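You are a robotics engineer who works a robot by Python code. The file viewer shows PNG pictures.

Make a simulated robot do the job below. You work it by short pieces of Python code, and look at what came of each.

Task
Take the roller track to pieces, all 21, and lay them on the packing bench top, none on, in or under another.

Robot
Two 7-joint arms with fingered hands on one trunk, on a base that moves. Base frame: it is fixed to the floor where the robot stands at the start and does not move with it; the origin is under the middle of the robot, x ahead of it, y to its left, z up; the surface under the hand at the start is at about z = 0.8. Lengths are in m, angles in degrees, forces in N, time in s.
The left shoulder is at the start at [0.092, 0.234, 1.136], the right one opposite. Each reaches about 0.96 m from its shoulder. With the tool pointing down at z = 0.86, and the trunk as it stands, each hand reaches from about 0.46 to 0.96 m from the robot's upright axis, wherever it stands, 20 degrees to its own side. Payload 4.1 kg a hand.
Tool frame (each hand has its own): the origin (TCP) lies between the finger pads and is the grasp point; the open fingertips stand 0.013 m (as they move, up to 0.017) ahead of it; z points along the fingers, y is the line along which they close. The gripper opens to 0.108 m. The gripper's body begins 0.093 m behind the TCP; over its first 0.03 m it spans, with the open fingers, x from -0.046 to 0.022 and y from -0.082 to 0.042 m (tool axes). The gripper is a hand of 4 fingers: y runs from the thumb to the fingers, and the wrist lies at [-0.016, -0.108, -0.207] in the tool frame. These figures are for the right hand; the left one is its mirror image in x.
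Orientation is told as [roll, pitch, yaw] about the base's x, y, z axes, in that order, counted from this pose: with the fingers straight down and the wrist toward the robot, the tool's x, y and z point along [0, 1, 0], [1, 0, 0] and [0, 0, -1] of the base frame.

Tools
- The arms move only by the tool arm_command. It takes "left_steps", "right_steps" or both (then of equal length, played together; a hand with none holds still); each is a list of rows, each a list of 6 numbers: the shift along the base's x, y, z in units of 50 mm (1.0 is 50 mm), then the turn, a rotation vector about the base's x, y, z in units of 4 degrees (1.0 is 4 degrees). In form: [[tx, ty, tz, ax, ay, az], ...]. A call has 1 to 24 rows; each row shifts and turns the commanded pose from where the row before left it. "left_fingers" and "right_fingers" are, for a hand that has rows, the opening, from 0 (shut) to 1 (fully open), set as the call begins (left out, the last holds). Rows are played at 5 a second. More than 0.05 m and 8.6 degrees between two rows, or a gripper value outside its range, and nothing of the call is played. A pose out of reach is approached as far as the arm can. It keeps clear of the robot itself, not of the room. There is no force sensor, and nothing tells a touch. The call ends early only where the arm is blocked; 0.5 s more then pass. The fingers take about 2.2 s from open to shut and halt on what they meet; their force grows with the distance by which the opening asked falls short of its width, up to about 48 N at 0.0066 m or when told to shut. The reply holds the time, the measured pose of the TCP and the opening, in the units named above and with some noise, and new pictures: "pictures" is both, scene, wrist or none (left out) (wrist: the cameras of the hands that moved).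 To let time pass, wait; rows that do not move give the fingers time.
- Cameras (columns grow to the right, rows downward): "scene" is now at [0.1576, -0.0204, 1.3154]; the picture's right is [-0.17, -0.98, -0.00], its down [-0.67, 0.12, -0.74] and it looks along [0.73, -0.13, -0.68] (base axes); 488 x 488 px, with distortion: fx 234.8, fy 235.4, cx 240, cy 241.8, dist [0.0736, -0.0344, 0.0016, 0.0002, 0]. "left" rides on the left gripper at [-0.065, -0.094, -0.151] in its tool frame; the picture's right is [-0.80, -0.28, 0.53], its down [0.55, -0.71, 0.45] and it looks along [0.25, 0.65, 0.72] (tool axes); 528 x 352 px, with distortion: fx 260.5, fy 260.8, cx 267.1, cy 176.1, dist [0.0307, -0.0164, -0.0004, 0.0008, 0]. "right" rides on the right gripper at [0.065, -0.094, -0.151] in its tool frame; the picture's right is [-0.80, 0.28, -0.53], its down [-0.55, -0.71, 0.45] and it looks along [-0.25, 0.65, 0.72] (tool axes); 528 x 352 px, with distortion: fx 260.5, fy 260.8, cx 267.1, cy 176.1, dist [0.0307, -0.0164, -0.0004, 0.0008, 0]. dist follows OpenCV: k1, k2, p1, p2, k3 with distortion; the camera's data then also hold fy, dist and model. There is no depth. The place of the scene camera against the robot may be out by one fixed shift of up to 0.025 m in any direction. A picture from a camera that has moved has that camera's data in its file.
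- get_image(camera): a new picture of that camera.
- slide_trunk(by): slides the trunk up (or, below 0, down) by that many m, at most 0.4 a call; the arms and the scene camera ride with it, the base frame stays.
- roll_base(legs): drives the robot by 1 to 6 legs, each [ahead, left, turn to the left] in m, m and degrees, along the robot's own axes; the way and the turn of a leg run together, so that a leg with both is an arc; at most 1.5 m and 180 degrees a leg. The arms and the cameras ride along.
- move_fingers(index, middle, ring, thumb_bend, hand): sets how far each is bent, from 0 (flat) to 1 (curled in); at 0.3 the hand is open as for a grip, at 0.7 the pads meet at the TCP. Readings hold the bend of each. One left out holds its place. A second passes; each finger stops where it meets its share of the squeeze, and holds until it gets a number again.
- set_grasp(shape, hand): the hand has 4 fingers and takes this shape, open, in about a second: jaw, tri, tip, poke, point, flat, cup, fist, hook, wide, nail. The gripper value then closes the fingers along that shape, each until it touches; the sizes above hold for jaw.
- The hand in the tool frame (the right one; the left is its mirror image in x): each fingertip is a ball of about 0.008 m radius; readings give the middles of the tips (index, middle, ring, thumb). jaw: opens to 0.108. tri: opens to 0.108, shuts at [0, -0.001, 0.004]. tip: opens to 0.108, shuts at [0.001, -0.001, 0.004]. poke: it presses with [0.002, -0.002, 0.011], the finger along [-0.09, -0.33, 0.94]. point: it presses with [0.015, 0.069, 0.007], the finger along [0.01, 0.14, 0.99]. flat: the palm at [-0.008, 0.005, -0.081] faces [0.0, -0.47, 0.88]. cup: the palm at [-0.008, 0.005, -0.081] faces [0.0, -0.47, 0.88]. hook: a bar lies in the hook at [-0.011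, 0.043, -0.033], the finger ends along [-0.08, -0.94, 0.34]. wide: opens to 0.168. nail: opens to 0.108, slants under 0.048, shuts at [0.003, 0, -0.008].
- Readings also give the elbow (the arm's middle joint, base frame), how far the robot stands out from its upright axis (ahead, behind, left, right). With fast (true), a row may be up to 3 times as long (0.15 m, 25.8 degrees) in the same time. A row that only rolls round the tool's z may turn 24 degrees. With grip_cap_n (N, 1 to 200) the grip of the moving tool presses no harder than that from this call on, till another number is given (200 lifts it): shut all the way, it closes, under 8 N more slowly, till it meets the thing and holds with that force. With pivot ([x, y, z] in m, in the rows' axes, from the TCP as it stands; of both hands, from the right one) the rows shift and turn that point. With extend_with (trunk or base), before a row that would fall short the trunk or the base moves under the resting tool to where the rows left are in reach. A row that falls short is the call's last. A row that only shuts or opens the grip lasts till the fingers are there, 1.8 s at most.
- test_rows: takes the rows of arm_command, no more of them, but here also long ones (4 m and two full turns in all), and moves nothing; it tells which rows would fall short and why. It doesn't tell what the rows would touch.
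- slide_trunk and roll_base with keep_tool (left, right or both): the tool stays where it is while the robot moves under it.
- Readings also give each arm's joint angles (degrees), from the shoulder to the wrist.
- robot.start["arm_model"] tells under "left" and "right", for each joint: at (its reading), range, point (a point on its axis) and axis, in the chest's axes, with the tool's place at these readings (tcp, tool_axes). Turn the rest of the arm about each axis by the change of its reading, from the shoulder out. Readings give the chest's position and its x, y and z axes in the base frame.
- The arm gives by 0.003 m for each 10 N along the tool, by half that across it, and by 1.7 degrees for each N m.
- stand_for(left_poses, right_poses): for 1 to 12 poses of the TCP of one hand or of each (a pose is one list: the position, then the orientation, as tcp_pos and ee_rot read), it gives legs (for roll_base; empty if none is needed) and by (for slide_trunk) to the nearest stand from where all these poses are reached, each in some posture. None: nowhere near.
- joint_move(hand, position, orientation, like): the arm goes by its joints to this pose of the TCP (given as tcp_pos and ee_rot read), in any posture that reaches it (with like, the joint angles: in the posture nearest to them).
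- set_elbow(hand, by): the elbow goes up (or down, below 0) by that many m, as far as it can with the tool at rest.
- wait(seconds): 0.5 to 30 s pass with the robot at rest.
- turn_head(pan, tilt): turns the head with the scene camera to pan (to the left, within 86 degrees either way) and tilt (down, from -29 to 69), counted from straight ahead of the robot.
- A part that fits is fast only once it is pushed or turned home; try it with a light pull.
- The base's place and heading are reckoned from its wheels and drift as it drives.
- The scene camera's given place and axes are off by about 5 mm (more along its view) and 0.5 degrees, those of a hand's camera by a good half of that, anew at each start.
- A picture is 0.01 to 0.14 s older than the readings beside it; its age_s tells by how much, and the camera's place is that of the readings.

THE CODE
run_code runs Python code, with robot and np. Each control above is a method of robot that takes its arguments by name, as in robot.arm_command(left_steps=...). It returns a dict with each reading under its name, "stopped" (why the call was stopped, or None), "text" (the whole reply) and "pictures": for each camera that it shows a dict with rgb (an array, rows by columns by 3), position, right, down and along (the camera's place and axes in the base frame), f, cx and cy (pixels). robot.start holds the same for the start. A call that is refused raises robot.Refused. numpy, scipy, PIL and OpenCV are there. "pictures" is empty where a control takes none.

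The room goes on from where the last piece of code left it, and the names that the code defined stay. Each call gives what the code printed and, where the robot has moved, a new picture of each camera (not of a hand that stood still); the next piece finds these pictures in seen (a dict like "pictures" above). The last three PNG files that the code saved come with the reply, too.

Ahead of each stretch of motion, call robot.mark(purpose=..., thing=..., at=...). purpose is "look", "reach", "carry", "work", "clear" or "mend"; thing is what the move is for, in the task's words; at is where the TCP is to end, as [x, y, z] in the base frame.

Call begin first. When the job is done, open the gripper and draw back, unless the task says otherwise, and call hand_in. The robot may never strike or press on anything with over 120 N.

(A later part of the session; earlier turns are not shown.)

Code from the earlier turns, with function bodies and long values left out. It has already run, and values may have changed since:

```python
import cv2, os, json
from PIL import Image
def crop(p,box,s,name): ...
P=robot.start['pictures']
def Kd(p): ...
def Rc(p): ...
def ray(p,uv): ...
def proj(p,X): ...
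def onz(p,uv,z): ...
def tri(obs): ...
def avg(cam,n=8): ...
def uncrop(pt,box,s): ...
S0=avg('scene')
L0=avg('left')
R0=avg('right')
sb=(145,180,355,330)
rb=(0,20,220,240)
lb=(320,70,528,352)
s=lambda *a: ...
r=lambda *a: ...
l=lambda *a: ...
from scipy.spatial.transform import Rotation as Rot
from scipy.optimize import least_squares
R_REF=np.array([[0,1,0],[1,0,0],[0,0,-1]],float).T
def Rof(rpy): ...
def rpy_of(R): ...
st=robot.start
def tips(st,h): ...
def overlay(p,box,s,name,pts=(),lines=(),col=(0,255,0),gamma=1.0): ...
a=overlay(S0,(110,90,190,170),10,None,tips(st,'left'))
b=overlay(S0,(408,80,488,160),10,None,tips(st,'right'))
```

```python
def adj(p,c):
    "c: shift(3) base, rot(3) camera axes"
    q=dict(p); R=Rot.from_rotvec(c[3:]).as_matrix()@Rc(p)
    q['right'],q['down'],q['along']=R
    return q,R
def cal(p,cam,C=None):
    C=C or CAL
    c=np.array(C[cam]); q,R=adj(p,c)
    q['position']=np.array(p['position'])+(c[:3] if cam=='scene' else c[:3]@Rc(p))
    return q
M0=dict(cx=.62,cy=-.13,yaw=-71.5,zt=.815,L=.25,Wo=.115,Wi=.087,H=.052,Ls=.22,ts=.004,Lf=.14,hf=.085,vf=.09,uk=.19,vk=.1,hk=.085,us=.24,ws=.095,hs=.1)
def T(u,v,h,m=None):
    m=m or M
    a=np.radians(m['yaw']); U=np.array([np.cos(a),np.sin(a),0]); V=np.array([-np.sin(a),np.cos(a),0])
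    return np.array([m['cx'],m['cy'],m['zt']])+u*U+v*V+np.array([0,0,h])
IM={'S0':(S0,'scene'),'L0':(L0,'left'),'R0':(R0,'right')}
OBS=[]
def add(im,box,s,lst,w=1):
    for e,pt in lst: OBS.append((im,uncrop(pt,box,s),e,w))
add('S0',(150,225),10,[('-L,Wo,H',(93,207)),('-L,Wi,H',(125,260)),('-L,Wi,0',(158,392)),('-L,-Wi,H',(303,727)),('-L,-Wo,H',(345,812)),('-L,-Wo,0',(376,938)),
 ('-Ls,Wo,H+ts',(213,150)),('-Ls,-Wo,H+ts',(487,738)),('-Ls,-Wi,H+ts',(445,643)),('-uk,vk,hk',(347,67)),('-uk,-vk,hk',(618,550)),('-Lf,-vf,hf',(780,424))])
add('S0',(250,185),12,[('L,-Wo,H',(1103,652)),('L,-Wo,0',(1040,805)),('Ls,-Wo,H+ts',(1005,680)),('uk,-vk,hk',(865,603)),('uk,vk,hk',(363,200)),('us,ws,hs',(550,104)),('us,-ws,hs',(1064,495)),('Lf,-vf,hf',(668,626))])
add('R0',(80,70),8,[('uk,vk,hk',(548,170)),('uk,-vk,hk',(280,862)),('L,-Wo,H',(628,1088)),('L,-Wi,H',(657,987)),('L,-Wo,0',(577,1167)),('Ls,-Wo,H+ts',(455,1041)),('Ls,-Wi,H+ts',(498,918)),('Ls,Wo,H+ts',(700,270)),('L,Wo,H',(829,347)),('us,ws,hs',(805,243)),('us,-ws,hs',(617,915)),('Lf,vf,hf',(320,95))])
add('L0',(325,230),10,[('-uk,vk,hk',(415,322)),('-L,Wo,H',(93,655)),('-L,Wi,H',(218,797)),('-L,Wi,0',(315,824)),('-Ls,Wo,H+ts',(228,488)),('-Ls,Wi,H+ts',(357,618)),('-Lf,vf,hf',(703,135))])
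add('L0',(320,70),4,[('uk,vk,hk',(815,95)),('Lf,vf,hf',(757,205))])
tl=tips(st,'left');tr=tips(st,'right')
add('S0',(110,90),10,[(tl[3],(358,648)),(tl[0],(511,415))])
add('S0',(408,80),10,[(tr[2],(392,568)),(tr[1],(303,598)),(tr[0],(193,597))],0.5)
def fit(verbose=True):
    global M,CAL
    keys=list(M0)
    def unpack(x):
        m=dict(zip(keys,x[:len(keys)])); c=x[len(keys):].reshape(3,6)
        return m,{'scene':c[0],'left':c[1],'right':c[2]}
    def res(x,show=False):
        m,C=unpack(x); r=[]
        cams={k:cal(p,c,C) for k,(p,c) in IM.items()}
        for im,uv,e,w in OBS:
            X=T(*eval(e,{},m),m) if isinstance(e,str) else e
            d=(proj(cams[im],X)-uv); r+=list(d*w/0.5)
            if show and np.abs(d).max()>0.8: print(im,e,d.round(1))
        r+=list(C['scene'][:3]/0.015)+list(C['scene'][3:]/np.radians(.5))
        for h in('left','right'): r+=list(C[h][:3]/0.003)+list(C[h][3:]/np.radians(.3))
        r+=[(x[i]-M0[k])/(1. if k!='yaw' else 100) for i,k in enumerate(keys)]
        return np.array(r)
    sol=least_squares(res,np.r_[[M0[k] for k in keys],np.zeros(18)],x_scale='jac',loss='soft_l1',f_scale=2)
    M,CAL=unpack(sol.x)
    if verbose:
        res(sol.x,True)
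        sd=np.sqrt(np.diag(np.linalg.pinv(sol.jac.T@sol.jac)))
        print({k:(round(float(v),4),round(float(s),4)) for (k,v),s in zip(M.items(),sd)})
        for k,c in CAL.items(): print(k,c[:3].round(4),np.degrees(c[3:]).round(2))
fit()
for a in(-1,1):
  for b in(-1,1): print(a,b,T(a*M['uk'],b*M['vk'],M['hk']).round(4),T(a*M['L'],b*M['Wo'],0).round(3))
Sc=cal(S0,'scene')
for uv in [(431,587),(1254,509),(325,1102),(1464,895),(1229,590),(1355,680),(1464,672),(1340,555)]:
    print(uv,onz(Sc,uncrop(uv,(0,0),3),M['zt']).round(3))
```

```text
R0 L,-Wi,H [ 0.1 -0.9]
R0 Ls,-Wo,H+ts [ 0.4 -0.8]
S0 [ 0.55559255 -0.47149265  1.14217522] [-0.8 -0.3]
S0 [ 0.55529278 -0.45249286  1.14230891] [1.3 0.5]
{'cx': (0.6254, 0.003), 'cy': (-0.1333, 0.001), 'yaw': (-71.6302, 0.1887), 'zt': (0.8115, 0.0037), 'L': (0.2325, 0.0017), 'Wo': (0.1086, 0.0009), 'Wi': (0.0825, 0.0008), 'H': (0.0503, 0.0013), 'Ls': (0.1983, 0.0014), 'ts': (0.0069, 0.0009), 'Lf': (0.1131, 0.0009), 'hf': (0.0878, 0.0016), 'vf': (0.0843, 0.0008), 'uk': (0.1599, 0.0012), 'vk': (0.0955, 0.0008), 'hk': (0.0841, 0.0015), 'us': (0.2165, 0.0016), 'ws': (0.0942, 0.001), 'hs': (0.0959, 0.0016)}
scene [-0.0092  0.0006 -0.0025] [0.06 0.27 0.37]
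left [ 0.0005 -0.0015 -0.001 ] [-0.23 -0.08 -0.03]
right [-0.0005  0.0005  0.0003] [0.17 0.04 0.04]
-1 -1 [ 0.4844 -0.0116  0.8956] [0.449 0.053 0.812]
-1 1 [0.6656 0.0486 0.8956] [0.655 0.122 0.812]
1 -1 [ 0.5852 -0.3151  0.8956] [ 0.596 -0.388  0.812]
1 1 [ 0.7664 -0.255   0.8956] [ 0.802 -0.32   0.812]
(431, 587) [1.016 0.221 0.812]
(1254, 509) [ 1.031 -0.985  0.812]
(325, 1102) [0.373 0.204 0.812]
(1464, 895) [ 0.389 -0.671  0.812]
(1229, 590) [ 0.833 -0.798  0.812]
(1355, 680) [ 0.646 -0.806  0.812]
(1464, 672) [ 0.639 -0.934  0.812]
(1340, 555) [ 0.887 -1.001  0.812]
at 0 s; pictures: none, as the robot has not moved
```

```python
AM=robot.start['arm_model']
def fk(h,q):
    m=AM[h]; R=np.eye(3); t=np.zeros(3); pts=[];ax=[]
    for i in range(7):
        a=np.array(m['axis'][i]); a/=np.linalg.norm(a); p=np.array(m['point'][i])
        pts.append(R@p+t); ax.append(R@a)
        Ri=Rot.from_rotvec(a*np.radians(q[i]-m['at'][i])).as_matrix()
        t=R@(p-Ri@p)+t; R=R@Ri
    return R@np.array(m['tcp'])+t, R@np.array(m['tool_axes']).T, np.array(pts), np.array(ax)
def ik(h,p,R,q0,chest,it=60,center=0.0):
    lim=np.array(AM[h]['range']); lo=lim[:,0]+2; hi=lim[:,1]-2
    q=np.clip(np.array(q0,float),lo,hi); p=np.array(p)-chest
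    for k in range(it):
        t,Rt,pts,ax=fk(h,q)
        e=np.r_[p-t,0.3*Rot.from_matrix(R@Rt.T).as_rotvec()]
        if np.linalg.norm(e)<5e-4 and k>2: return q,True
        J=np.vstack([np.cross(ax,t-pts).T,0.3*ax.T])
        free=np.ones(7,bool)
        for _ in range(3):
            Jf=J*free; Jp=Jf.T@np.linalg.inv(Jf@Jf.T+1e-4*np.eye(6))
            dq=Jp@e
            if center and k<3:
                x=(q-(lo+hi)/2)/((hi-lo)/2); dq+=(np.eye(7)-Jp@Jf)@(-center*x**5*free)
            dq=np.degrees(dq); dq*=min(1,15/max(1e-9,np.abs(dq).max()))
            bad=((q+dq<lo)&(q<=lo+1e-6))|((q+dq>hi)&(q>=hi-1e-6))
            if not (bad&free).any(): break
            free&=~bad
        q=np.clip(q+dq,lo,hi)
    return q,False
NUT={'NL':T(-M['uk'],-M['vk'],M['hk']),'FL':T(-M['uk'],M['vk'],M['hk']),'NR':T(M['uk'],-M['vk'],M['hk']),'FR':T(M['uk'],M['vk'],M['hk'])}
ch0=np.array(st['chest position'])
for dz in (0,0.1,0.2,0.3):
  for n,h in (('NL','left'),('FL','left'),('NR','right'),('FR','right')):
    ch=ch0+[0,0,dz]; q=np.array(AM[h]['at'],float); p0=np.array(st[h+'_tcp_pos'])+[0,0,dz]
    y0=-30 if h=='left' else 10
    for t in np.linspace(0,1,12): q,ok=ik(h,p0+(NUT[n]-p0)*t,Rof([0,0,y0*t]),q,ch,center=.1)
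    out=[]
    for sg in(-1,1):
        qq=q.copy(); y=y0
        while abs(y)<270:
            q2,ok2=ik(h,NUT[n],Rof([0,0,y+5*sg]),qq,ch,it=25,center=.1)
            if not ok2: break
            qq=q2;y+=5*sg
        out.append((y,qq.round().tolist()))
    print(dz,n,ok,out)
```

```text
0 NL True [(-270, [106.0, 21.0, -93.0, 110.0, 109.0, -102.0, -165.0]), (50, [104.0, 25.0, -95.0, 126.0, 85.0, -101.0, 170.0])]
0 FL True [(-225, [98.0, 14.0, -95.0, 54.0, 116.0, -113.0, -169.0]), (135, [113.0, 0.0, -143.0, 44.0, 159.0, -99.0, 170.0])]
0 NR True [(-15, [-63.0, 145.0, 51.0, 106.0, -110.0, 43.0, -96.0]), (20, [-64.0, 140.0, 41.0, 100.0, -71.0, 16.0, -168.0])]
0 FR False [(10, [-64.0, 145.0, 44.0, 89.0, -65.0, 16.0, -163.0]), (10, [-64.0, 145.0, 44.0, 89.0, -65.0, 16.0, -163.0])]
0.1 NL True [(-270, [98.0, 15.0, -101.0, 107.0, 100.0, -96.0, -163.0]), (50, [83.0, 21.0, -94.0, 121.0, 67.0, -111.0, 168.0])]
0.1 FL True [(-220, [86.0, 9.0, -88.0, 44.0, 104.0, -112.0, -168.0]), (100, [82.0, 16.0, -86.0, 70.0, 81.0, -112.0, 170.0])]
0.1 NR False [(10, [-64.0, 145.0, 37.0, 106.0, -122.0, 15.0, -105.0]), (10, [-64.0, 145.0, 37.0, 106.0, -122.0, 15.0, -105.0])]
0.1 FR False [(10, [-64.0, 145.0, 35.0, 94.0, -58.0, 6.0, -170.0]), (10, [-64.0, 145.0, 35.0, 94.0, -58.0, 6.0, -170.0])]
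0.2 NL True [(-270, [88.0, 10.0, -107.0, 99.0, 92.0, -92.0, -164.0]), (55, [68.0, 16.0, -96.0, 110.0, 53.0, -113.0, 166.0])]
0.2 FL True [(-145, [72.0, 11.0, -64.0, 31.0, 106.0, -94.0, -115.0]), (125, [70.0, -4.0, -65.0, 30.0, 59.0, -113.0, 170.0])]
0.2 NR False [(10, [-64.0, 145.0, 32.0, 113.0, -151.0, 15.0, -76.0]), (10, [-64.0, 145.0, 32.0, 113.0, -151.0, 15.0, -76.0])]
0.2 FR False [(10, [-64.0, 145.0, 32.0, 95.0, -57.0, 7.0, -170.0]), (10, [-64.0, 145.0, 32.0, 95.0, -57.0, 7.0, -170.0])]
0.3 NL True [(-270, [79.0, 1.0, -114.0, 61.0, -93.0, 86.0, -10.0]), (80, [16.0, -20.0, -37.0, 69.0, -37.0, -113.0, 118.0])]
0.3 FL True [(-115, [63.0, 13.0, -66.0, 34.0, 108.0, -71.0, -96.0]), (95, [60.0, -14.0, -48.0, 15.0, 17.0, -94.0, 139.0])]
0.3 NR False [(10, [-64.0, 145.0, 27.0, 112.0, -162.0, 10.0, -66.0]), (10, [-64.0, 145.0, 27.0, 112.0, -162.0, 10.0, -66.0])]
0.3 FR False [(10, [-64.0, 145.0, 38.0, 109.0, -160.0, 15.0, -67.0]), (10, [-64.0, 145.0, 38.0, 109.0, -160.0, 15.0, -67.0])]
at 0 s; pictures: none, as the robot has not moved
```

```python
def mkrows(p0,R0_,wps,vmax=0.045,wmax=8.0):
    "wps: list of (pos,R[,n]) -> rows"
    rows=[];p=np.array(p0,float);R=R0_
    for w in wps:
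        p1=np.array(w[0],float);R1=w[1] if w[1] is not None else R
        rv=np.degrees(Rot.from_matrix(R1@R.T).as_rotvec())
        n=max(1,int(np.ceil(np.linalg.norm(p1-p)/vmax-1e-9)),int(np.ceil(np.linalg.norm(rv)/wmax-1e-9)),w[2] if len(w)>2 else 1)
        rows+=[list((p1-p)/n/0.05)+list(rv/n/4) for i in range(n)]
        p,R=p1,R1
    return rows
def one(p0,p1,yaw=0): return list((np.array(p1)-p0)/.05)+[0,0,yaw/4]
for n,h,y0 in (('NL','left',-60),('FL','left',-60),('NR','right',20),('FR','right',20)):
    p0=np.array(st[h+'_tcp_pos'])
    for sg in (-1,1):
        rows=[one(p0,NUT[n]+[0,0,0.05],y0),[0,0,-1,0,0,0]]+[[0,0,0,0,0,sg*15/4]]*18
        r=robot.test_rows(**{h+'_steps':rows})
        print(n,sg,r['text'][:700]);print()
rng=np.random.default_rng(0)
for n in('NR','FR'):
    for i in range(12):
        lim=np.array(AM['right']['range']); q0=np.array([85,25,60,100,0,0,0])+rng.normal(size=7)*[15,15,30,15,90,80,90]
        q,ok=ik('right',NUT[n],Rof([0,0,60]),q0,ch0,it=100,center=.1)
        if ok: print(n,q.round(),(fk('right',q)[2][3]+ch0).round(2))
```

```text
NL -1 every row is in reach
left fingertips at the last pose, as now bent (base frame): [[0.541, 0.013, 0.892], [0.532, 0.029, 0.892], [0.523, 0.045, 0.896], [0.427, -0.035, 0.894]]

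NL 1 left hand would fall short: row 11, 12, 13, 14, 15, 16, 17, 18, 19, 20 (row 11: the arm would meet the robot's body; short by 0.0 m and 5.0 degrees; another posture of the arm reaches the last pose; with extend_with the robot looks for a place from which the rows are in reach)
left fingertips at the last pose, as now bent (base frame): [[0.426, -0.033, 0.892], [0.435, -0.05, 0.892], [0.444, -0.065, 0.896], [0.54, 0.014, 0.894]]

FL -1 left hand would fall short: row 14, 15, 16, 17, 18, 19, 20 (row 14: joint 6, 7 at its end (1 is at the shoulder); short by 0.001 m and 6.0 degrees; another posture of the arm reaches the last pose; with extend_with the robot looks for a place from which the rows are in reach)
left fingertips at the last pose, as now bent (base frame): [[0.722, 0.073, 0.892], [0.713, 0.09, 0.892], [0.704, 0.105, 0.896], [0.608, 0.026, 0.894]]

FL 1 left hand would fall short: row 16, 17, 18, 19, 20 (row 16: joint 3, 5, 7 at its end (1 is at the shoulder); short by 0.001 m and 9.0 degrees; another posture of the arm reaches the last pose; with extend_with the robot looks for a place from which the rows are in reach)
left fingertips at the last pose, as now bent (base frame): [[0.607, 0.027, 0.892], [0.616, 0.01, 0.892], [0.625, -0.005, 0.896], [0.721, 0.074, 0.894]]

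NR -1 every row is in reach
right fingertips at the last pose, as now bent (base frame): [[0.553, -0.26, 0.893], [0.571, -0.252, 0.893], [0.587, -0.246, 0.897], [0.61, -0.369, 0.895]]

NR 1 right hand would fall short: row 3, 4, 5, 6, 7, 8, 9, 10, 11, 12, 13, 14, 15, 16, 17, 18, 19, 20 (row 3: joint 1, 7 at its end (1 is at the shoulder); short by 0.002 m and 12.0 degrees; another posture of the arm reaches the last pose; with extend_with the robot looks for a place from which the rows are in reach)
right fingertips at the last pose, as now bent (base frame): [[0.612, -0.368, 0.893], [0.594, -0.376, 0.893], [0.577, -0.382, 0.897], [0.555, -0.259, 0.895]]

FR -1 right hand would fall short: row 12, 13, 14, 15, 16, 17, 18, 19, 20 (row 12: joint 4 at its end (1 is at the shoulder); short by 0.001 m and 10.0 degrees; no clear posture reaches the last pose from here; it does with the base 0.1 m ahead and 0.0 to the left; it does with the tool turned by [10.0, -28.0, 0.0] degrees about the base axes; with extend_with the robot looks for a place from which the rows are in reach)
right fingertips at the last pose, as now bent (base frame): [[0.734, -0.2, 0.893], [0.752, -0.192, 0.893], [0.769, -0.186, 0.897], [0.791, -0.309, 0.895]]

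FR 1 right hand would fall short: row 3, 4, 5, 6, 7, 8, 9, 10, 11, 12, 13, 14, 15, 16 (row 3: joint 7 at its end (1 is at the shoulder); short by 0.001 m and 15.0 degrees; another posture of the arm reaches the last pose; with extend_with the robot looks for a place from which the rows are in reach)
right fingertips at the last pose, as now bent (base frame): [[0.793, -0.308, 0.893], [0.775, -0.316, 0.893], [0.758, -0.322, 0.897], [0.736, -0.199, 0.895]]

NR [117.   8. 145. 115.  99.  86.  26.] [ 0.44 -0.14  1.28]
NR [  99.   -6.  113.   94.  -62. -110. -125.] [ 0.45 -0.1   1.15]
NR [110.  -0. 135. 115. 105.  98.  28.] [ 0.45 -0.11  1.22]
NR [  31.   31.   10.  114.   67. -113.  -24.] [ 0.3  -0.42  0.86]
NR [117.   8. 145. 115.  99.  86.  26.] [ 0.44 -0.14  1.28]
NR [ 29.  53.  -7. 115.  82. -88. -18.] [ 0.26 -0.53  0.94]
NR [103.  -5. 126. 115. 110. 107.  31.] [ 0.45 -0.09  1.17]
NR [  30.   34.    8.  114.   70. -109.  -23.] [ 0.29 -0.44  0.87]
NR [117.   8. 145. 115.  99.  86.  26.] [ 0.44 -0.14  1.28]
NR [  31.   31.   10.  114.   68. -112.  -24.] [ 0.3  -0.42  0.86]
NR [ 110.    3.  132.   92.  -76.  -95. -131.] [ 0.45 -0.13  1.23]
FR [107.   8. 145.  75. 101.  79.  57.] [ 0.46 -0.17  1.21]
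FR [  57.   16.   14.   70.   40. -106.  -47.] [ 0.43 -0.29  0.95]
FR [ 88.  -3. 106.  72. 131. 101.  69.] [ 0.46 -0.14  1.09]
FR [106.  11. 145.  49. -86. -77. -99.] [ 0.47 -0.18  1.22]
FR [  59.   13.   40.   57. -162.  106.  108.] [ 0.43 -0.28  0.96]
FR [ 55.  35. -16.  74.  70. -88. -33.] [ 0.41 -0.39  0.98]
FR [103.   7. 133.  49. -76. -82. -98.] [ 0.47 -0.17  1.19]
FR [  72.    0.   52.   61.   -2. -109.  -71.] [ 0.45 -0.18  1.01]
at 0 s; pictures: scene
```

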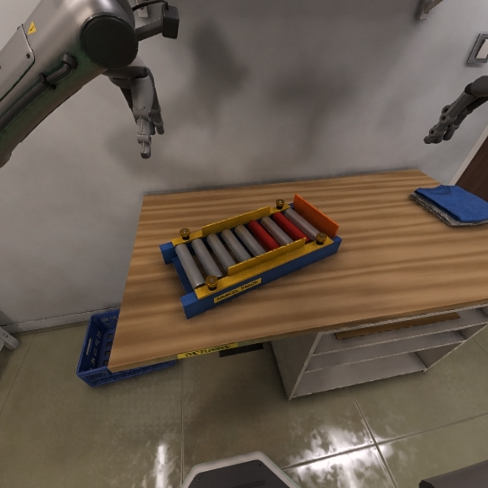

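```python
ST=dict(robot.start); LOG=[]
CMD={h:(np.array(ST[h+'_tcp_pos'],float),Rof([0,0,0])) for h in('left','right')}
def upd(r):
    global ST
    ST={**ST,**{k:v for k,v in r.items() if k!='pictures'}}; LOG.append({k:v for k,v in r.items() if k not in('pictures','text')}); return r
def show(h):
    print(h,'t',ST['clock'],'pos',ST[h+'_tcp_pos'],'rot',ST[h+'_ee_rot'],'w',ST[h+'_gripper_width'],'bend',ST[h+'_bend'],'q',ST[h+'_joint angles'],'| cmd',CMD[h][0].round(4),rpy_of(CMD[h][1]).round(1),'stopped',ST['stopped'])
def sync(h): CMD[h]=(np.array(ST[h+'_tcp_pos'],float),Rof(ST[h+'_ee_rot']))
def Y(yaw,tilt=0,side=0):
    "yaw about base z, then tilt about tool x (tilt>0: fingers' side goes under), side about tool y"
    return Rof([0,0,yaw])@Rot.from_euler('x',tilt,degrees=True).as_matrix()@Rot.from_euler('y',side,degrees=True).as_matrix()
def path(h,wps,smooth=1.2,start=None):
    "wps: (pos,R,step_m[,step_deg]); rounded corners, eased ends -> list of poses"
    p,R=start or CMD[h]; inc=[]; dt=0.05
    for w in wps:
        p1=p if w[0] is None else np.array(w[0],float); R1=R if w[1] is None else w[1]
        v=w[2] if len(w)>2 else 0.045; wm=w[3] if len(w)>3 else 8.2
        rv=Rot.from_matrix(R1@R.T).as_rotvec()
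        n=max(1,int(np.ceil(max(np.linalg.norm(p1-p)/v,np.degrees(np.linalg.norm(rv))/wm)/dt)))
        for t in np.arange(1,n+1)/n: inc.append((p+(p1-p)*t,Rot.from_rotvec(rv*t).as_matrix()@R))
        p,R=p1,R1
    p0,R0_=start or CMD[h]
    k=max(1,int(smooth/dt))
    P=np.array([p0]*k+[a for a,b in inc]+[p]*k); Q=Rot.from_matrix([R0_]*k+[b for a,b in inc]+[R]*k).as_quat()
    for i in range(1,len(Q)):
        if Q[i]@Q[i-1]<0: Q[i]*=-1
    f=lambda A:np.array([np.convolve(A[:,j],np.ones(k)/k,'valid') for j in range(A.shape[1])]).T
    P=f(P);Q=f(Q); N=int(np.ceil((len(P)-1)*dt-0.02))
    ts=np.linspace(0,len(P)-1,max(N,1)+1)[1:]
    g=lambda A,t:np.array([np.interp(t,np.arange(len(A)),A[:,j]) for j in range(A.shape[1])])
    return [(g(P,t),Rot.from_quat(g(Q,t)).as_matrix()) for t in ts]
def torows(start,poses):
    p,R=start; rows=[]
    for p1,R1 in poses:
        rows.append([float(x) for x in np.r_[(p1-p)/.05,np.degrees(Rot.from_matrix(R1@R.T).as_rotvec())/4]]); p,R=p1,R1
    return rows
def test(h,wps,start=None):
    rows=torows(CMD[h],[(np.array(w[0],float),w[1]) for w in wps])
    t=robot.test_rows(**{h+'_steps':rows})['text']; return t.split('\n')[0]
def play(h,poses,f=None,**kw):
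    n=len(poses); k=int(np.ceil(n/24)); r=None
    for idx in np.array_split(np.arange(n),k):
        ch=[poses[i] for i in idx]
        a={h+'_steps':torows(CMD[h],ch),**kw}
        if f is not None: a[h+'_fingers']=float(f)
        r=upd(robot.arm_command(**a)); CMD[h]=ch[-1]
        if r['stopped']:
            print('STOPPED',r['text']); sync(h); raise RuntimeError('stopped')
    return r
def go(h,wps,f=None,smooth=1.2,**kw): return play(h,path(h,wps,smooth),f,**kw)
def grip(h,f,**kw):
    return upd(robot.arm_command(**{h+'_steps':[[0]*6],h+'_fingers':float(f)},**kw))
def mark(purpose,thing,at): robot.mark(purpose=purpose,thing=thing,at=[round(float(x),4) for x in at])
YU=M['yaw']
print(Y(-180,70).round(2))
ps=T(M['us'],0,M['hs']-0.015); print(ps)
for tgt,yw in (([0.86,-0.48,0.845],-180),([0.84,-0.5,0.845],-160),([0.84,-0.5,0.845],-195),([0.5,-0.8,0.845],-90),([0.44,-0.40,0.845],-180),([0.72,-0.55,0.845],-90),([0.5,-0.6,0.845],-90)):
    print(tgt,yw,test('right',[(ps+[0,0,.07],Y(YU)),(ps,Y(YU)),(ps+[0,0,.08],Y(YU)),(np.array(tgt)+[0,0,.1],Y(yw,35)),(tgt,Y(yw,70))]))
for tgt in ([0.73,-0.47],[0.73,-0.6],[0.73,-0.71],[0.52,-0.48],[0.52,-0.84]):
    print(tgt,test('right',[(T(0.18,0,.15),Y(YU)),(tgt+[0.9],Y(-90)),(tgt+[0.83],Y(-90))]))
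print(test('right',[(T(0.18,0,.15),Y(YU)),(T(-0.18,0,.15),Y(YU)),(T(-0.18,0,.04),Y(YU))]))
for tgt in ([0.90,0.0],[0.88,0.0],[0.88,0.05],[0.84,0.0]):
    print(tgt,test('left',[(T(0,0.08,.15),Y(YU+90)),(tgt+[0.9],Y(5)),(tgt+[0.835],Y(5))]))
```

```text
[[ 0.   -0.34  0.94]
 [-1.   -0.    0.  ]
 [ 0.   -0.94 -0.34]]
[ 0.69365454 -0.33878262  0.89238485]
[0.86, -0.48, 0.845] -180 right hand would fall short: row 4, 5 (row 4: joint 4 at its end (1 is at the shoulder); short by 0.067 m and 34.0 degrees; another posture of the arm reaches the last pose; with extend_with the robot looks for a place from which the rows are in reach)
[0.84, -0.5, 0.845] -160 right hand would fall short: row 4, 5 (row 4: joint 4 at its end (1 is at the shoulder); short by 0.054 m and 23.0 degrees; another posture of the arm reaches the last pose; with extend_with the robot looks for a place from which the rows are in reach)
[0.84, -0.5, 0.845] -195 right hand would fall short: row 4, 5 (row 4: joint 4 at its end (1 is at the shoulder); short by 0.059 m and 33.0 degrees; another posture of the arm reaches the last pose; with extend_with the robot looks for a place from which the rows are in reach)
[0.5, -0.8, 0.845] -90 right hand would fall short: row 5 (row 5: joint 4 at its end (1 is at the shoulder); short by 0.096 m and 34.0 degrees; no clear posture reaches the last pose from here; it does with the base 0.0 m ahead and -0.2 to the left; with extend_with the robot looks for a place from which the rows are in reach)
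[0.44, -0.4, 0.845] -180 every row is in reach
[0.72, -0.55, 0.845] -90 right hand would fall short: row 5 (row 5: joint 4 at its end (1 is at the shoulder); short by 0.076 m and 26.0 degrees; no clear posture reaches the last pose from here; it does with the base 0.071 m ahead and -0.071 to the left and the trunk moved by -0.15; it does with the tool turned by [-21.0, -7.0, -20.0] degrees about the base axes; with extend_with the robot looks for a place from which the rows are in reach)
[0.5, -0.6, 0.845] -90 every row is in reach
[0.73, -0.47] every row is in reach
[0.73, -0.6] every row is in reach
[0.73, -0.71] right hand would fall short: row 3 (row 3: joint 5 at its end (1 is at the shoulder); short by 0.06 m and 0.0 degrees; another posture of the arm reaches the last pose; with extend_with the robot looks for a place from which the rows are in reach)
[0.52, -0.48] every row is in reach
[0.52, -0.84] every row is in reach
right hand would fall short: row 2, 3 (row 2: the arm would meet the other arm; short by 0.119 m and 0.0 degrees; another posture of the arm reaches the last pose; with extend_with the robot looks for a place from which the rows are in reach)
[0.9, 0.0] left hand would fall short: row 2, 3 (row 2: the arm is stretched; short by 0.01 m and 1.0 degrees; no clear posture reaches the last pose from here; it does with the base 0.1 m ahead and 0.0 to the left; it does with the tool turned by [3.0, -30.0, 0.0] degrees about the base axes; with extend_with the robot looks for a place from which the rows are in reach)
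[0.88, 0.0] every row is in reach
[0.88, 0.05] every row is in reach
[0.84, 0.0] every row is in reach
at 0 s; pictures: scene
```

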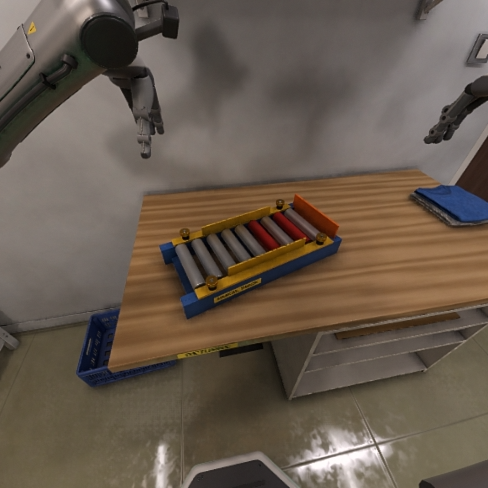

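```python
mark('reach','end stop of the roller track',ps+[0,0,.06])
go('right',[(ps+[0,0,.11],Y(YU)),(ps+[0,0,.06],Y(YU),.03)],f=0.4)
show('right'); print(ST['right_fingertips'],ST['chest position'],ST['right_elbow'])
R1=avg('right',6)
def box_edges(u0,u1,v0,v1,h0,h1,m=None):
    c=lambda i,j,k:T((u0,u1)[i],(v0,v1)[j],(h0,h1)[k],m)
    return [(c(0,j,k),c(1,j,k)) for j in(0,1) for k in(0,1)]+[(c(i,0,k),c(i,1,k)) for i in(0,1) for k in(0,1)]+[(c(i,j,0),c(i,j,1)) for i in(0,1) for j in(0,1)]
def model_lines():
    m=M;E=[]
    for s in(-1,1): E+=box_edges(-m['L'],m['L'],s*m['Wi'],s*m['Wo'],0,m['H'])
    return E
overlay(cal(R1,'right'),(0,0,528,352),3,'a.png',list(NUT.values())+list(tips(ST,'right')),model_lines()+[(T(M['us'],-M['ws'],M['hs']),T(M['us'],M['ws'],M['hs']))],gamma=.7);
```

```text
right t 4.2 pos [0.6907, -0.339, 0.9561] rot [0.0, -0.1, -71.8] w 0.0437 bend [0.54, 0.54, 0.54, 0.54] q [86.3, 60.2, -75.4, 81.3, -116.5, 102.9, -73.6] | cmd [ 0.6937 -0.3388  0.9524] [  0.    0.  -71.6] stopped None
[[0.0078, 0.0295, 0.0042], [-0.0096, 0.0286, 0.0037], [-0.027, 0.0298, -0.0007], [-0.0024, -0.0301, 0.0033]] [0.0058, -0.0003, 1.1152] [0.3901, -0.4666, 1.194]
at 4 s; pictures: scene, right, a.png
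```

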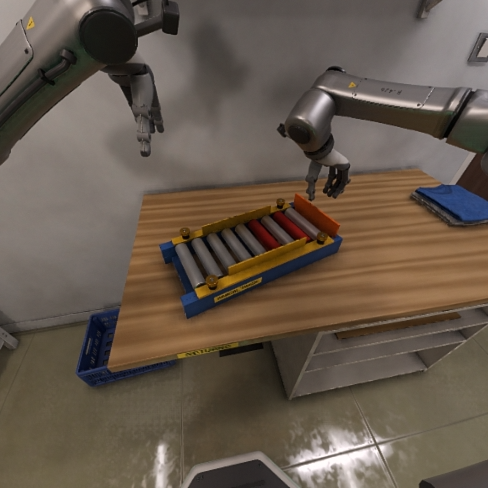

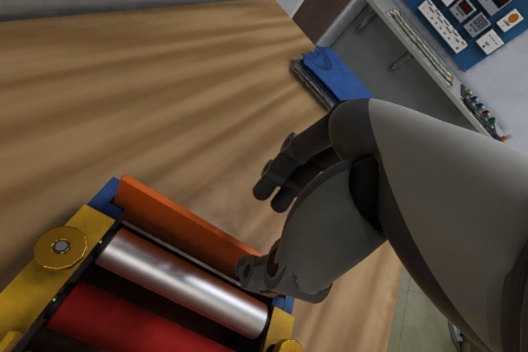

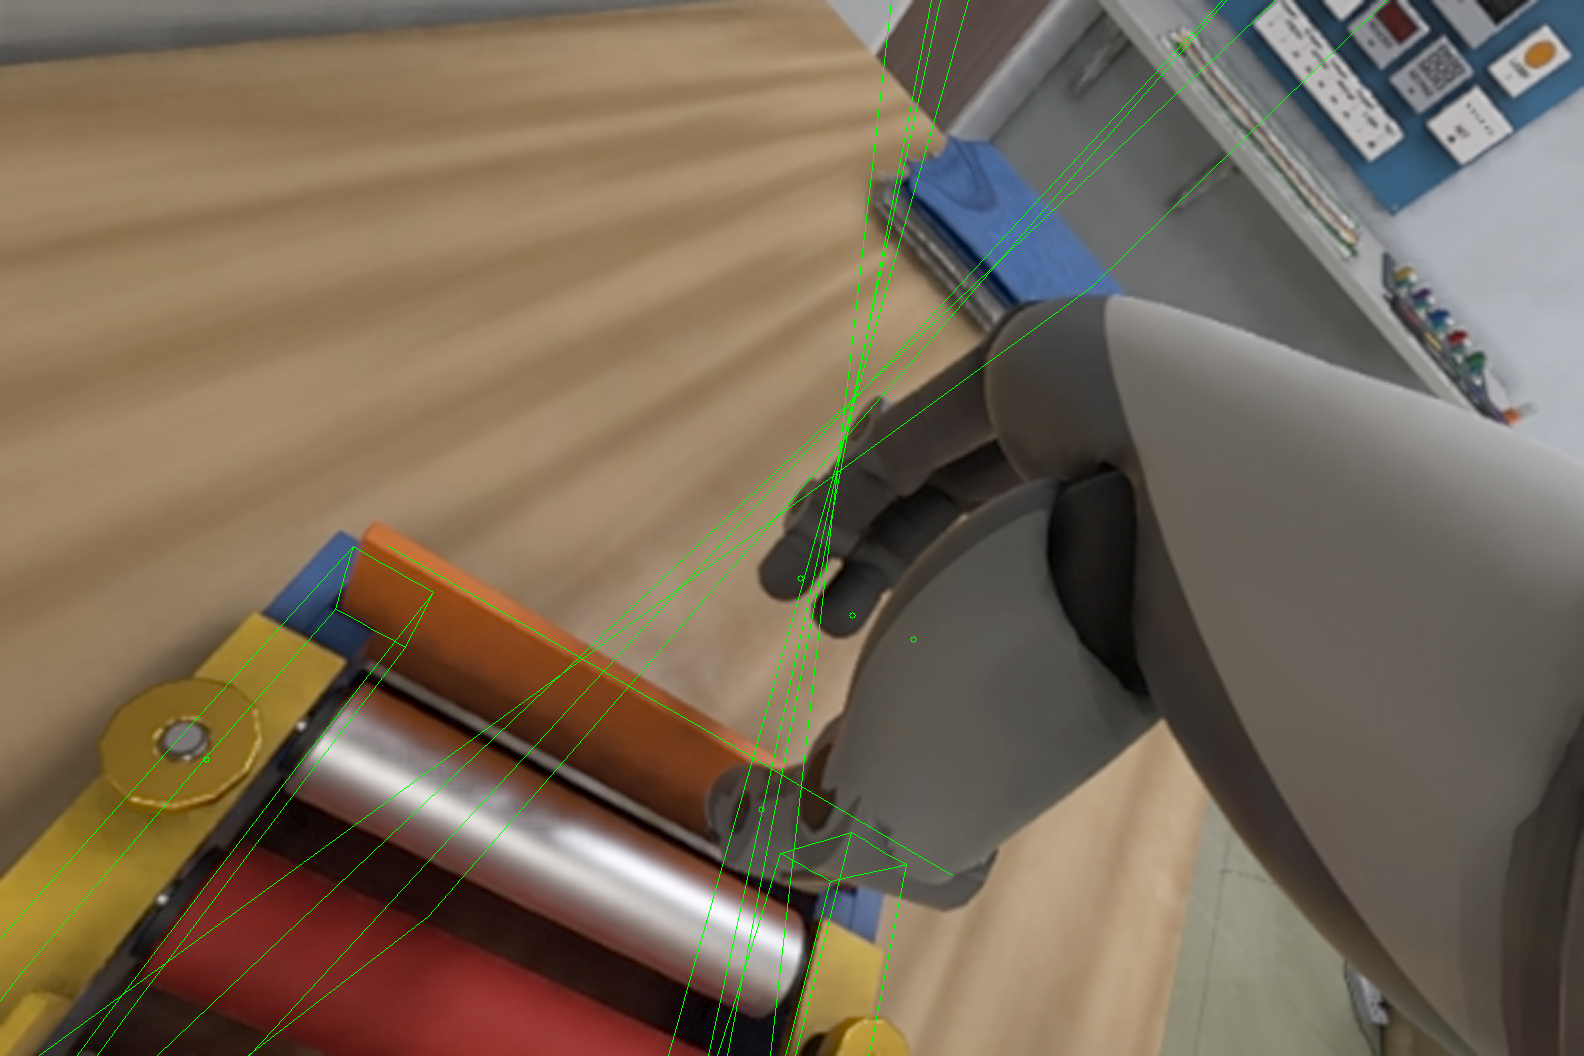

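```python
r=robot.get_image(camera='right'); print(r['text']); print({k:v for k,v in r.items() if k not in('pictures','text')})
for i in range(5):
    p=robot.get_image(camera='right')['pictures']['right']; print(p['position'],p['along'],p['right'])
Rt=Rof(ST['right_ee_rot']); print('tcp from cam',R1['position']-Rt@np.array([0.065,-0.094,-0.151]))
print('start',R0['position']-Rof(st['right_ee_rot'])@np.array([0.065,-0.094,-0.151]),st['right_tcp_pos'])
overlay(R1,(20,160,180,352),7,'a.png',gamma=.6);
overlay(R1,(220,150,330,352),6,'b.png',gamma=.6);
```

```text
taken
{'stopped': None, 'taken': ''}
[ 0.724  -0.2291  1.1068] [-0.0346 -0.6944 -0.7187] [-0.6685 -0.5185  0.5331]
[ 0.724  -0.2291  1.1068] [-0.0346 -0.6944 -0.7187] [-0.6685 -0.5185  0.5331]
[ 0.724  -0.2291  1.1068] [-0.0346 -0.6944 -0.7187] [-0.6685 -0.5185  0.5331]
[ 0.724  -0.2291  1.1068] [-0.0346 -0.6944 -0.7187] [-0.6685 -0.5185  0.5331]
[ 0.724  -0.2291  1.1068] [-0.0346 -0.6944 -0.7187] [-0.6685 -0.5185  0.5331]
tcp from cam [ 0.69169357 -0.33894937  0.95596429]
start [ 0.49373611 -0.46193636  1.14572295] [0.4942, -0.4614, 1.1465]
at 4 s; pictures: a.png, b.png
```

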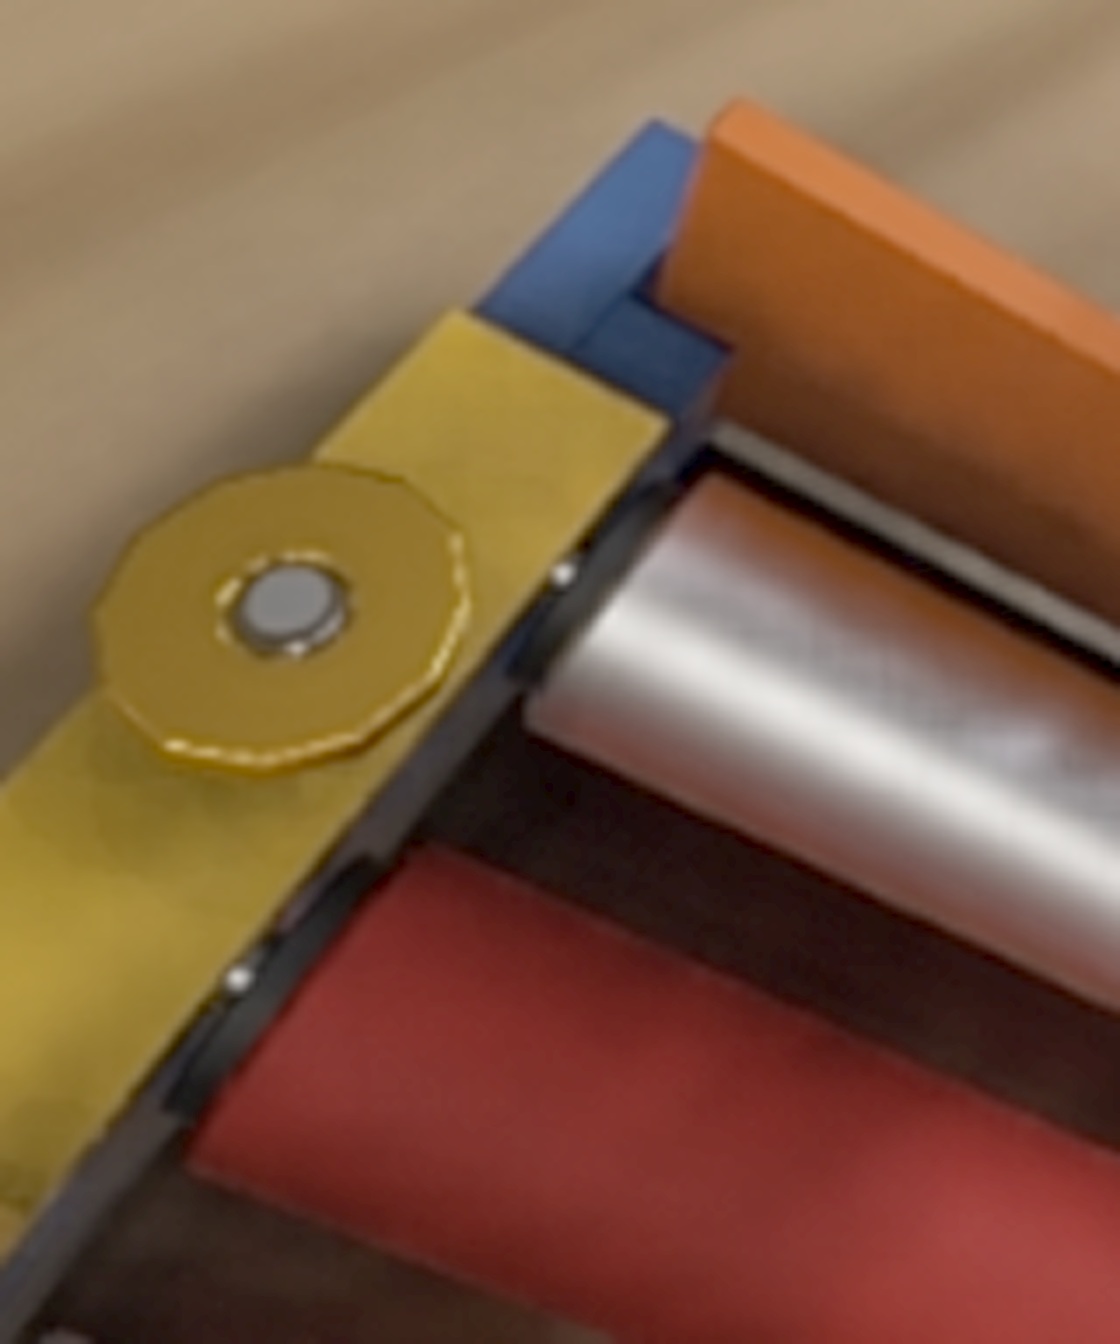

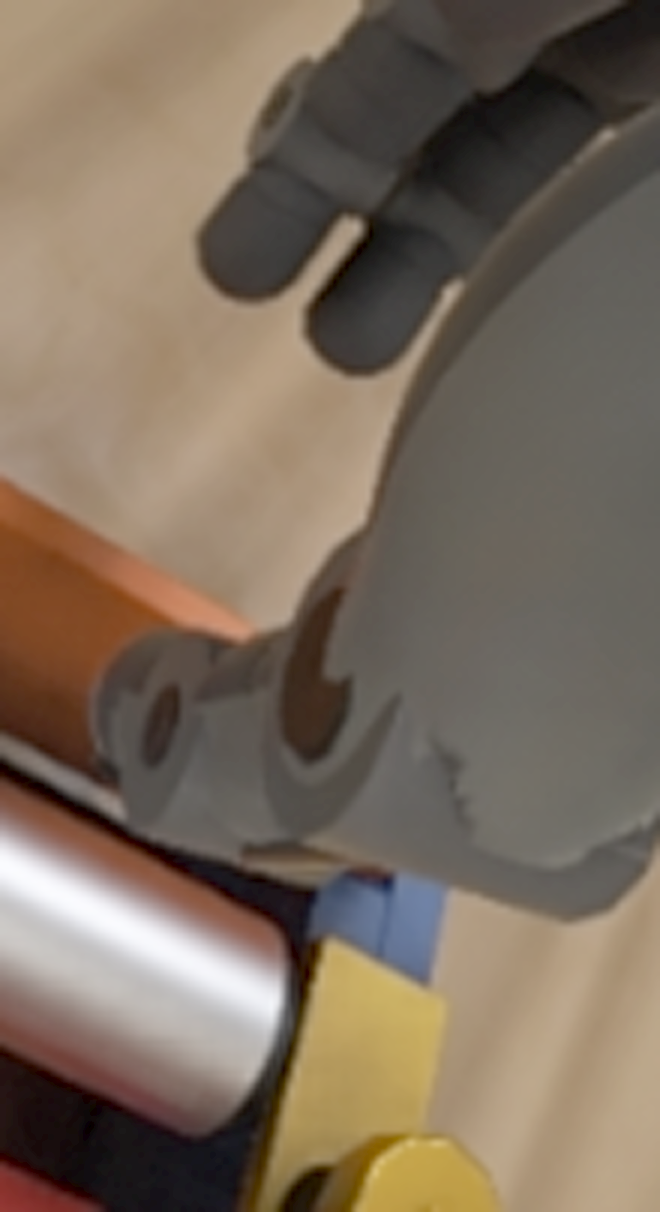

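```python
IM['R1']=(R1,'right')
add('R1',(20,160),7,[('uk,vk,hk',(291,600)),('Ls,Wo,H+ts',(458,308)),('Ls,Wi,H+ts',(668,424)),('L,Wo,H',(655,119)),('us,ws,hs',(722,113))])
add('R1',(220,150),6,[('Ls,-Wi,H+ts',(330,936)),('Ls,-Wo,H+ts',(445,997))])
def campose_tcp(p,h):
    "tool pose from the picture's camera data"
    R=Rc(p).T@CAMR[h]; return np.array(p['position'])-R@CAMP[h],R
CAMP={'right':np.array([0.065,-0.094,-0.151]),'left':np.array([-0.065,-0.094,-0.151])}
CAMR={'right':Rc(R0)@Rof(st['right_ee_rot']),'left':Rc(L0)@Rof(st['left_ee_rot'])}
print(CAMR, Rc(R1)@Rof(ST['right_ee_rot']))
pt,Rt=campose_tcp(R1,'right'); tp=pt+np.array(ST['right_fingertips'])@Rt.T
add('R1',(220,150),6,[(tp[0],(252,245)),(tp[1],(360,320))],0.3)
fit()
NUT={'NL':T(-M['uk'],-M['vk'],M['hk']),'FL':T(-M['uk'],M['vk'],M['hk']),'NR':T(M['uk'],-M['vk'],M['hk']),'FR':T(M['uk'],M['vk'],M['hk'])}
print(NUT)
def toT(X,m=None):
    m=m or M; a=np.radians(m['yaw']); d=np.array(X)-[m['cx'],m['cy'],m['zt']]
    return np.array([d[...,0]*np.cos(a)+d[...,1]*np.sin(a),-d[...,0]*np.sin(a)+d[...,1]*np.cos(a),d[...,2]]).T
c=cal(R1,'right')
for pt_ in [(92,625),(470,605),(330,462),(240,760),(240,600),(340,600)]:
    print(pt_,np.linalg.norm(onz(c,uncrop(pt_,(20,160),7),M['zt']+M['hk'])-NUT['FR']).round(4))
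for pt_ in [(562,573),(238,976),(715,475),(525,715),(420,843),(187,1160)]:
    print(pt_,toT(onz(c,uncrop(pt_,(20,160),7),M['zt']+0.043)).round(4))
a=overlay(cal(R0,'right'),(220,120,340,240),7,None,tips(st,'right'),gamma=.6)
b=overlay(cal(L0,'left'),(190,120,310,240),7,None,tips(st,'left'),gamma=.6)
Image.fromarray(np.hstack([a,b])).save('a.png')
```

```text
{'right': array([[-0.79662083,  0.28331354, -0.53397442],
       [-0.55049427, -0.70492891,  0.44724858],
       [-0.24970243,  0.65023739,  0.71752354]]), 'left': array([[-0.79924074, -0.28303161,  0.53019557],
       [ 0.54787943, -0.70575882,  0.44914655],
       [ 0.24706753,  0.64945947,  0.7191384 ]])} [[-0.79701786  0.28470177 -0.53264194]
 [-0.54990084 -0.70676926  0.44506885]
 [-0.24974306  0.64762807  0.71986546]]
R0 Ls,-Wo,H+ts [ 0.4 -1.1]
S0 [ 0.55559255 -0.47149265  1.14217522] [-1.1 -0.3]
S0 [ 0.55529278 -0.45249286  1.14230891] [1.  0.5]
{'cx': (0.6285, 0.0009), 'cy': (-0.1343, 0.0006), 'yaw': (-71.6623, 0.1623), 'zt': (0.8071, 0.0016), 'L': (0.2346, 0.0005), 'Wo': (0.1092, 0.0004), 'Wi': (0.0835, 0.0004), 'H': (0.0514, 0.0012), 'Ls': (0.1999, 0.0005), 'ts': (0.0067, 0.0008), 'Lf': (0.114, 0.0006), 'hf': (0.0889, 0.0014), 'vf': (0.085, 0.0006), 'uk': (0.1612, 0.0005), 'vk': (0.0964, 0.0004), 'hk': (0.0852, 0.0013), 'us': (0.2182, 0.0006), 'ws': (0.0951, 0.0005), 'hs': (0.097, 0.0014)}
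scene [-0.0094  0.0005 -0.0018] [0.13 0.27 0.37]
left [ 0.0002 -0.0028  0.0002] [-0.31  0.   -0.04]
right [0.0014 0.002  0.0018] [ 0.09 -0.07  0.08]
{'NL': array([ 0.48623536, -0.01170075,  0.89228438]), 'FL': array([0.66932909, 0.04898539, 0.89228438]), 'NR': array([ 0.58764051, -0.31764616,  0.89228438]), 'FR': array([ 0.77073423, -0.25696002,  0.89228438])}
(92, 625) 0.0138
(470, 605) 0.0136
(330, 462) 0.0132
(240, 760) 0.0141
(240, 600) 0.0038
(340, 600) 0.0035
(562, 573) [0.1839 0.0838 0.043 ]
(238, 976) [0.1369 0.0838 0.043 ]
(715, 475) [0.2019 0.0769 0.043 ]
(525, 715) [0.169  0.0773 0.043 ]
(420, 843) [0.1537 0.0777 0.043 ]
(187, 1160) [0.1221 0.0769 0.043 ]
at 4 s; pictures: a.png
```

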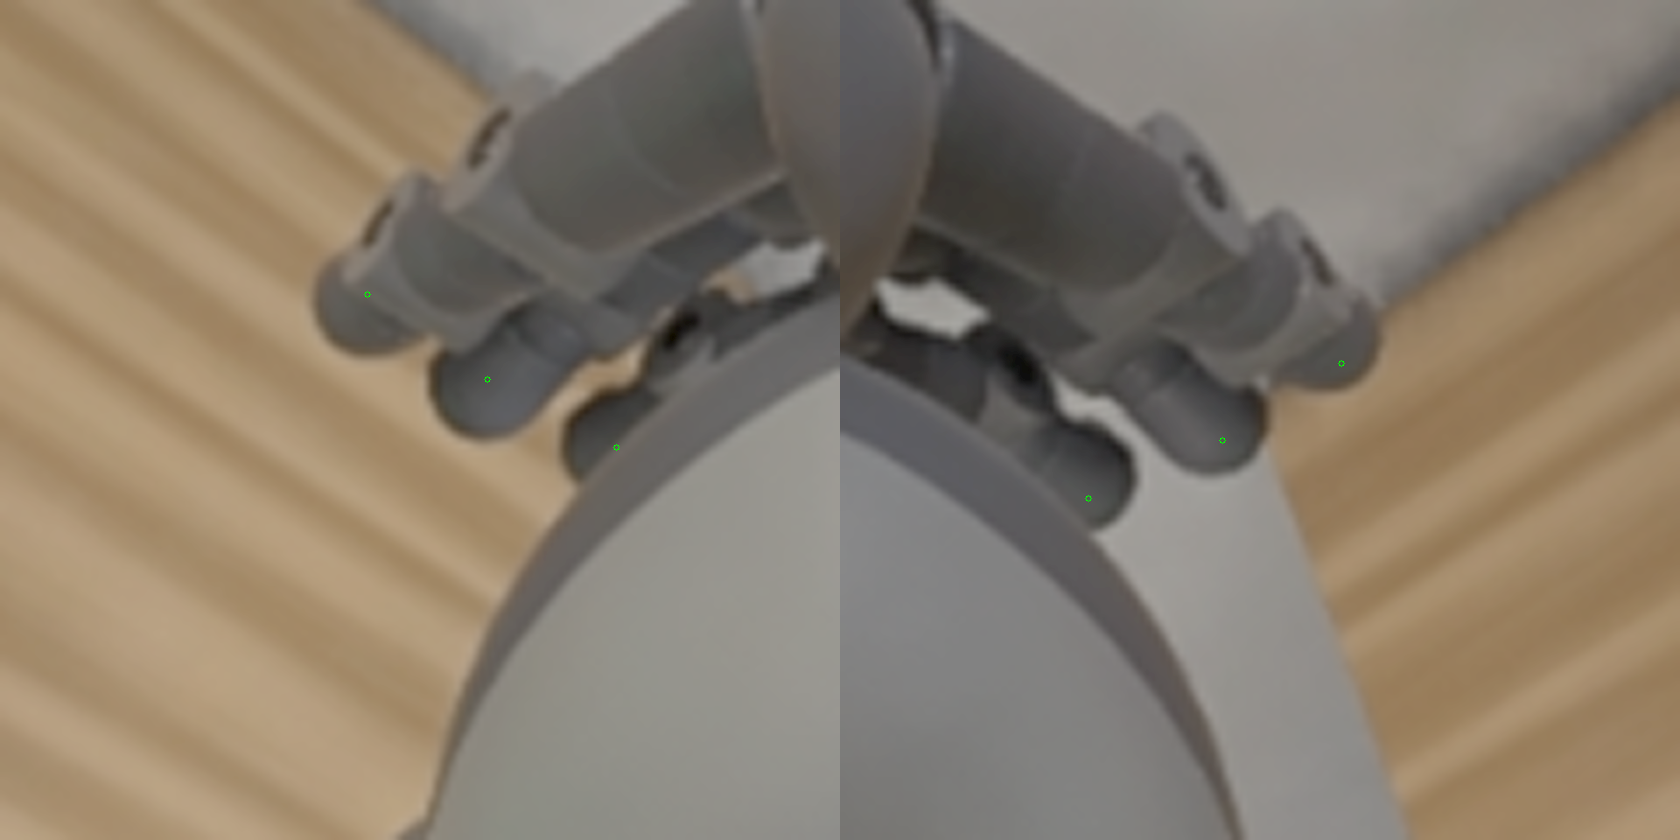

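```python
def tips_cam(p,h,s):
    pt,Rt=campose_tcp(p,h); return pt+np.array(s[h+'_fingertips'])@Rt.T
# rounded camera axes in tool frame
CAMR['right']=(CAMR['right']+Rc(R1)@Rof(ST['right_ee_rot'])+CAMR['left']*np.array([[1,-1,-1],[-1,1,1],[-1,1,1]]))/3
U_,_,V_=np.linalg.svd(CAMR['right']); CAMR['right']=U_@V_; CAMR['left']=CAMR['right']*np.array([[1,-1,-1],[-1,1,1],[-1,1,1]])
a=tips_cam(R0,'right',st); b=tips_cam(L0,'left',st)
add('R0',(220,120),7,[(a[0],(371,299)),(a[1],(487,383)),(a[2],(618,440))],0.4)
add('L0',(190,120),7,[(b[0],(485,335)),(b[1],(371,418)),(b[2],(239,477))],0.4)
fit(); YU=M['yaw']
def here(h):
    p=robot.get_image(camera=h)['pictures'][h]; return campose_tcp(p,h)
def resync(h):
    p,R=here(h); d=p-CMD[h][0]; print(h,'offset mm',(d*1000).round(1),'deg',np.degrees(Rot.from_matrix(R@CMD[h][1].T).as_rotvec()).round(2)); CMD[h]=(p,R)
resync('right')
ps=T(M['us'],0.003,M['hs']-0.016); print(ps)
mark('reach','end stop of the roller track',ps)
go('right',[(ps,Y(YU),.025)])
show('right'); print(here('right')[0])
grip('right',0,grip_cap_n=30); show('right'); print(ST['right_fingertips'])
```

```text
R0 Ls,-Wo,H+ts [ 0.4 -1.1]
S0 [ 0.55559255 -0.47149265  1.14217522] [-1.2 -0.3]
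S0 [ 0.55529278 -0.45249286  1.14230891] [0.9 0.4]
R0 [ 0.55519306 -0.4905094   1.14543707] [0.1 1.3]
L0 [0.70260333 0.05866567 1.14096405] [0.7 0.9]
{'cx': (0.6278, 0.0008), 'cy': (-0.1344, 0.0006), 'yaw': (-71.5693, 0.1413), 'zt': (0.8068, 0.0015), 'L': (0.2346, 0.0005), 'Wo': (0.1091, 0.0004), 'Wi': (0.0835, 0.0004), 'H': (0.0515, 0.0012), 'Ls': (0.1999, 0.0004), 'ts': (0.0067, 0.0008), 'Lf': (0.1141, 0.0005), 'hf': (0.0888, 0.0014), 'vf': (0.0849, 0.0006), 'uk': (0.1612, 0.0005), 'vk': (0.0964, 0.0004), 'hk': (0.0852, 0.0013), 'us': (0.2182, 0.0006), 'ws': (0.0951, 0.0005), 'hs': (0.097, 0.0014)}
scene [-0.0101 -0.0007 -0.0012] [0.21 0.36 0.44]
left [ 0.0009 -0.0008 -0.    ] [-0.39  0.04  0.08]
right [0.0017 0.0026 0.002 ] [ 0.05 -0.01  0.13]
right offset mm [-2.2  0.1  3.5] deg [-0.01  0.07 -0.17]
[ 0.69960068 -0.34046484  0.88779851]
right t 5.6 pos [0.698, -0.3403, 0.888] rot [-0.1, 0.0, -71.3] w 0.0437 bend [0.54, 0.54, 0.54, 0.54] q [81.2, 57.5, -77.2, 79.3, -119.5, 97.3, -71.5] | cmd [ 0.6996 -0.3405  0.8878] [  0.    0.  -71.6] stopped None
[ 0.69890594 -0.34203603  0.8851077 ]
right t 8.1 pos [0.6987, -0.3421, 0.8861] rot [-0.2, -0.1, -71.0] w 0.0 bend [0.71, 0.7, 0.71, 0.68] q [81.2, 57.6, -77.3, 79.4, -119.5, 97.2, -71.7] | cmd [ 0.6996 -0.3405  0.8878] [  0.    0.  -71.6] stopped None
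[[0.0101, 0.0058, 0.0026], [-0.0119, 0.0068, 0.0044], [-0.0285, 0.0047, -0.001], [0.0007, -0.0106, 0.003]]
at 8 s; pictures: scene, right
```

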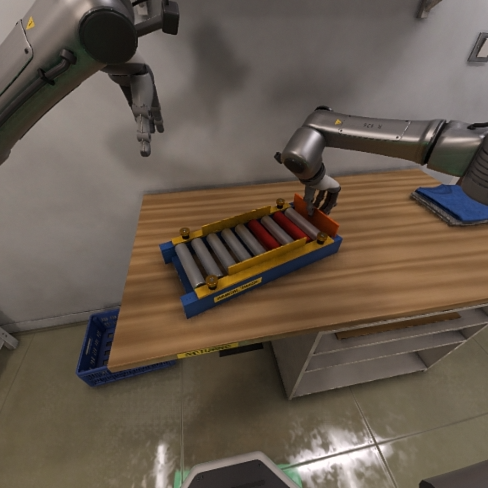

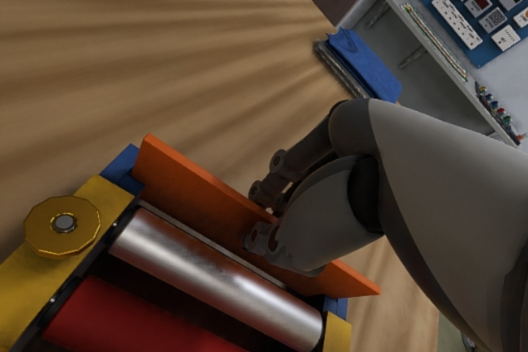

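```python
R2=avg('right',4); IM['R2']=(R2,'right')
mark('carry','end stop of the roller track',ps+[0,0,.06])
go('right',[(ps+[0,0,.03],None,.01),(ps+[0,0,.06],None,.02)])
show('right'); print(here('right')[0],ST['right_fingertips'])
R3=avg('right',4); S1=avg('scene',4)
overlay(R3,(0,100,400,352),4,'a.png',gamma=.7);
overlay(S1,(250,150,370,270),8,'b.png',gamma=.7);
overlay(R2,(0,100,400,352),4,'c.png',gamma=.7);
```

```text
right t 9.8 pos [0.6993, -0.3407, 0.9461] rot [-0.2, 0.1, -71.3] w 0.0 bend [0.7, 0.71, 0.71, 0.69] q [85.8, 59.4, -76.0, 79.6, -117.0, 101.3, -74.6] | cmd [ 0.6996 -0.3405  0.9478] [  0.    0.  -71.6] stopped None
[ 0.698447   -0.34006307  0.945999  ] [[0.0064, 0.0068, 0.0039], [-0.0105, 0.005, 0.004], [-0.0271, 0.0032, -0.0007], [0.0007, -0.0106, 0.003]]
at 10 s; pictures: scene, right, a.png, b.png, c.png
```

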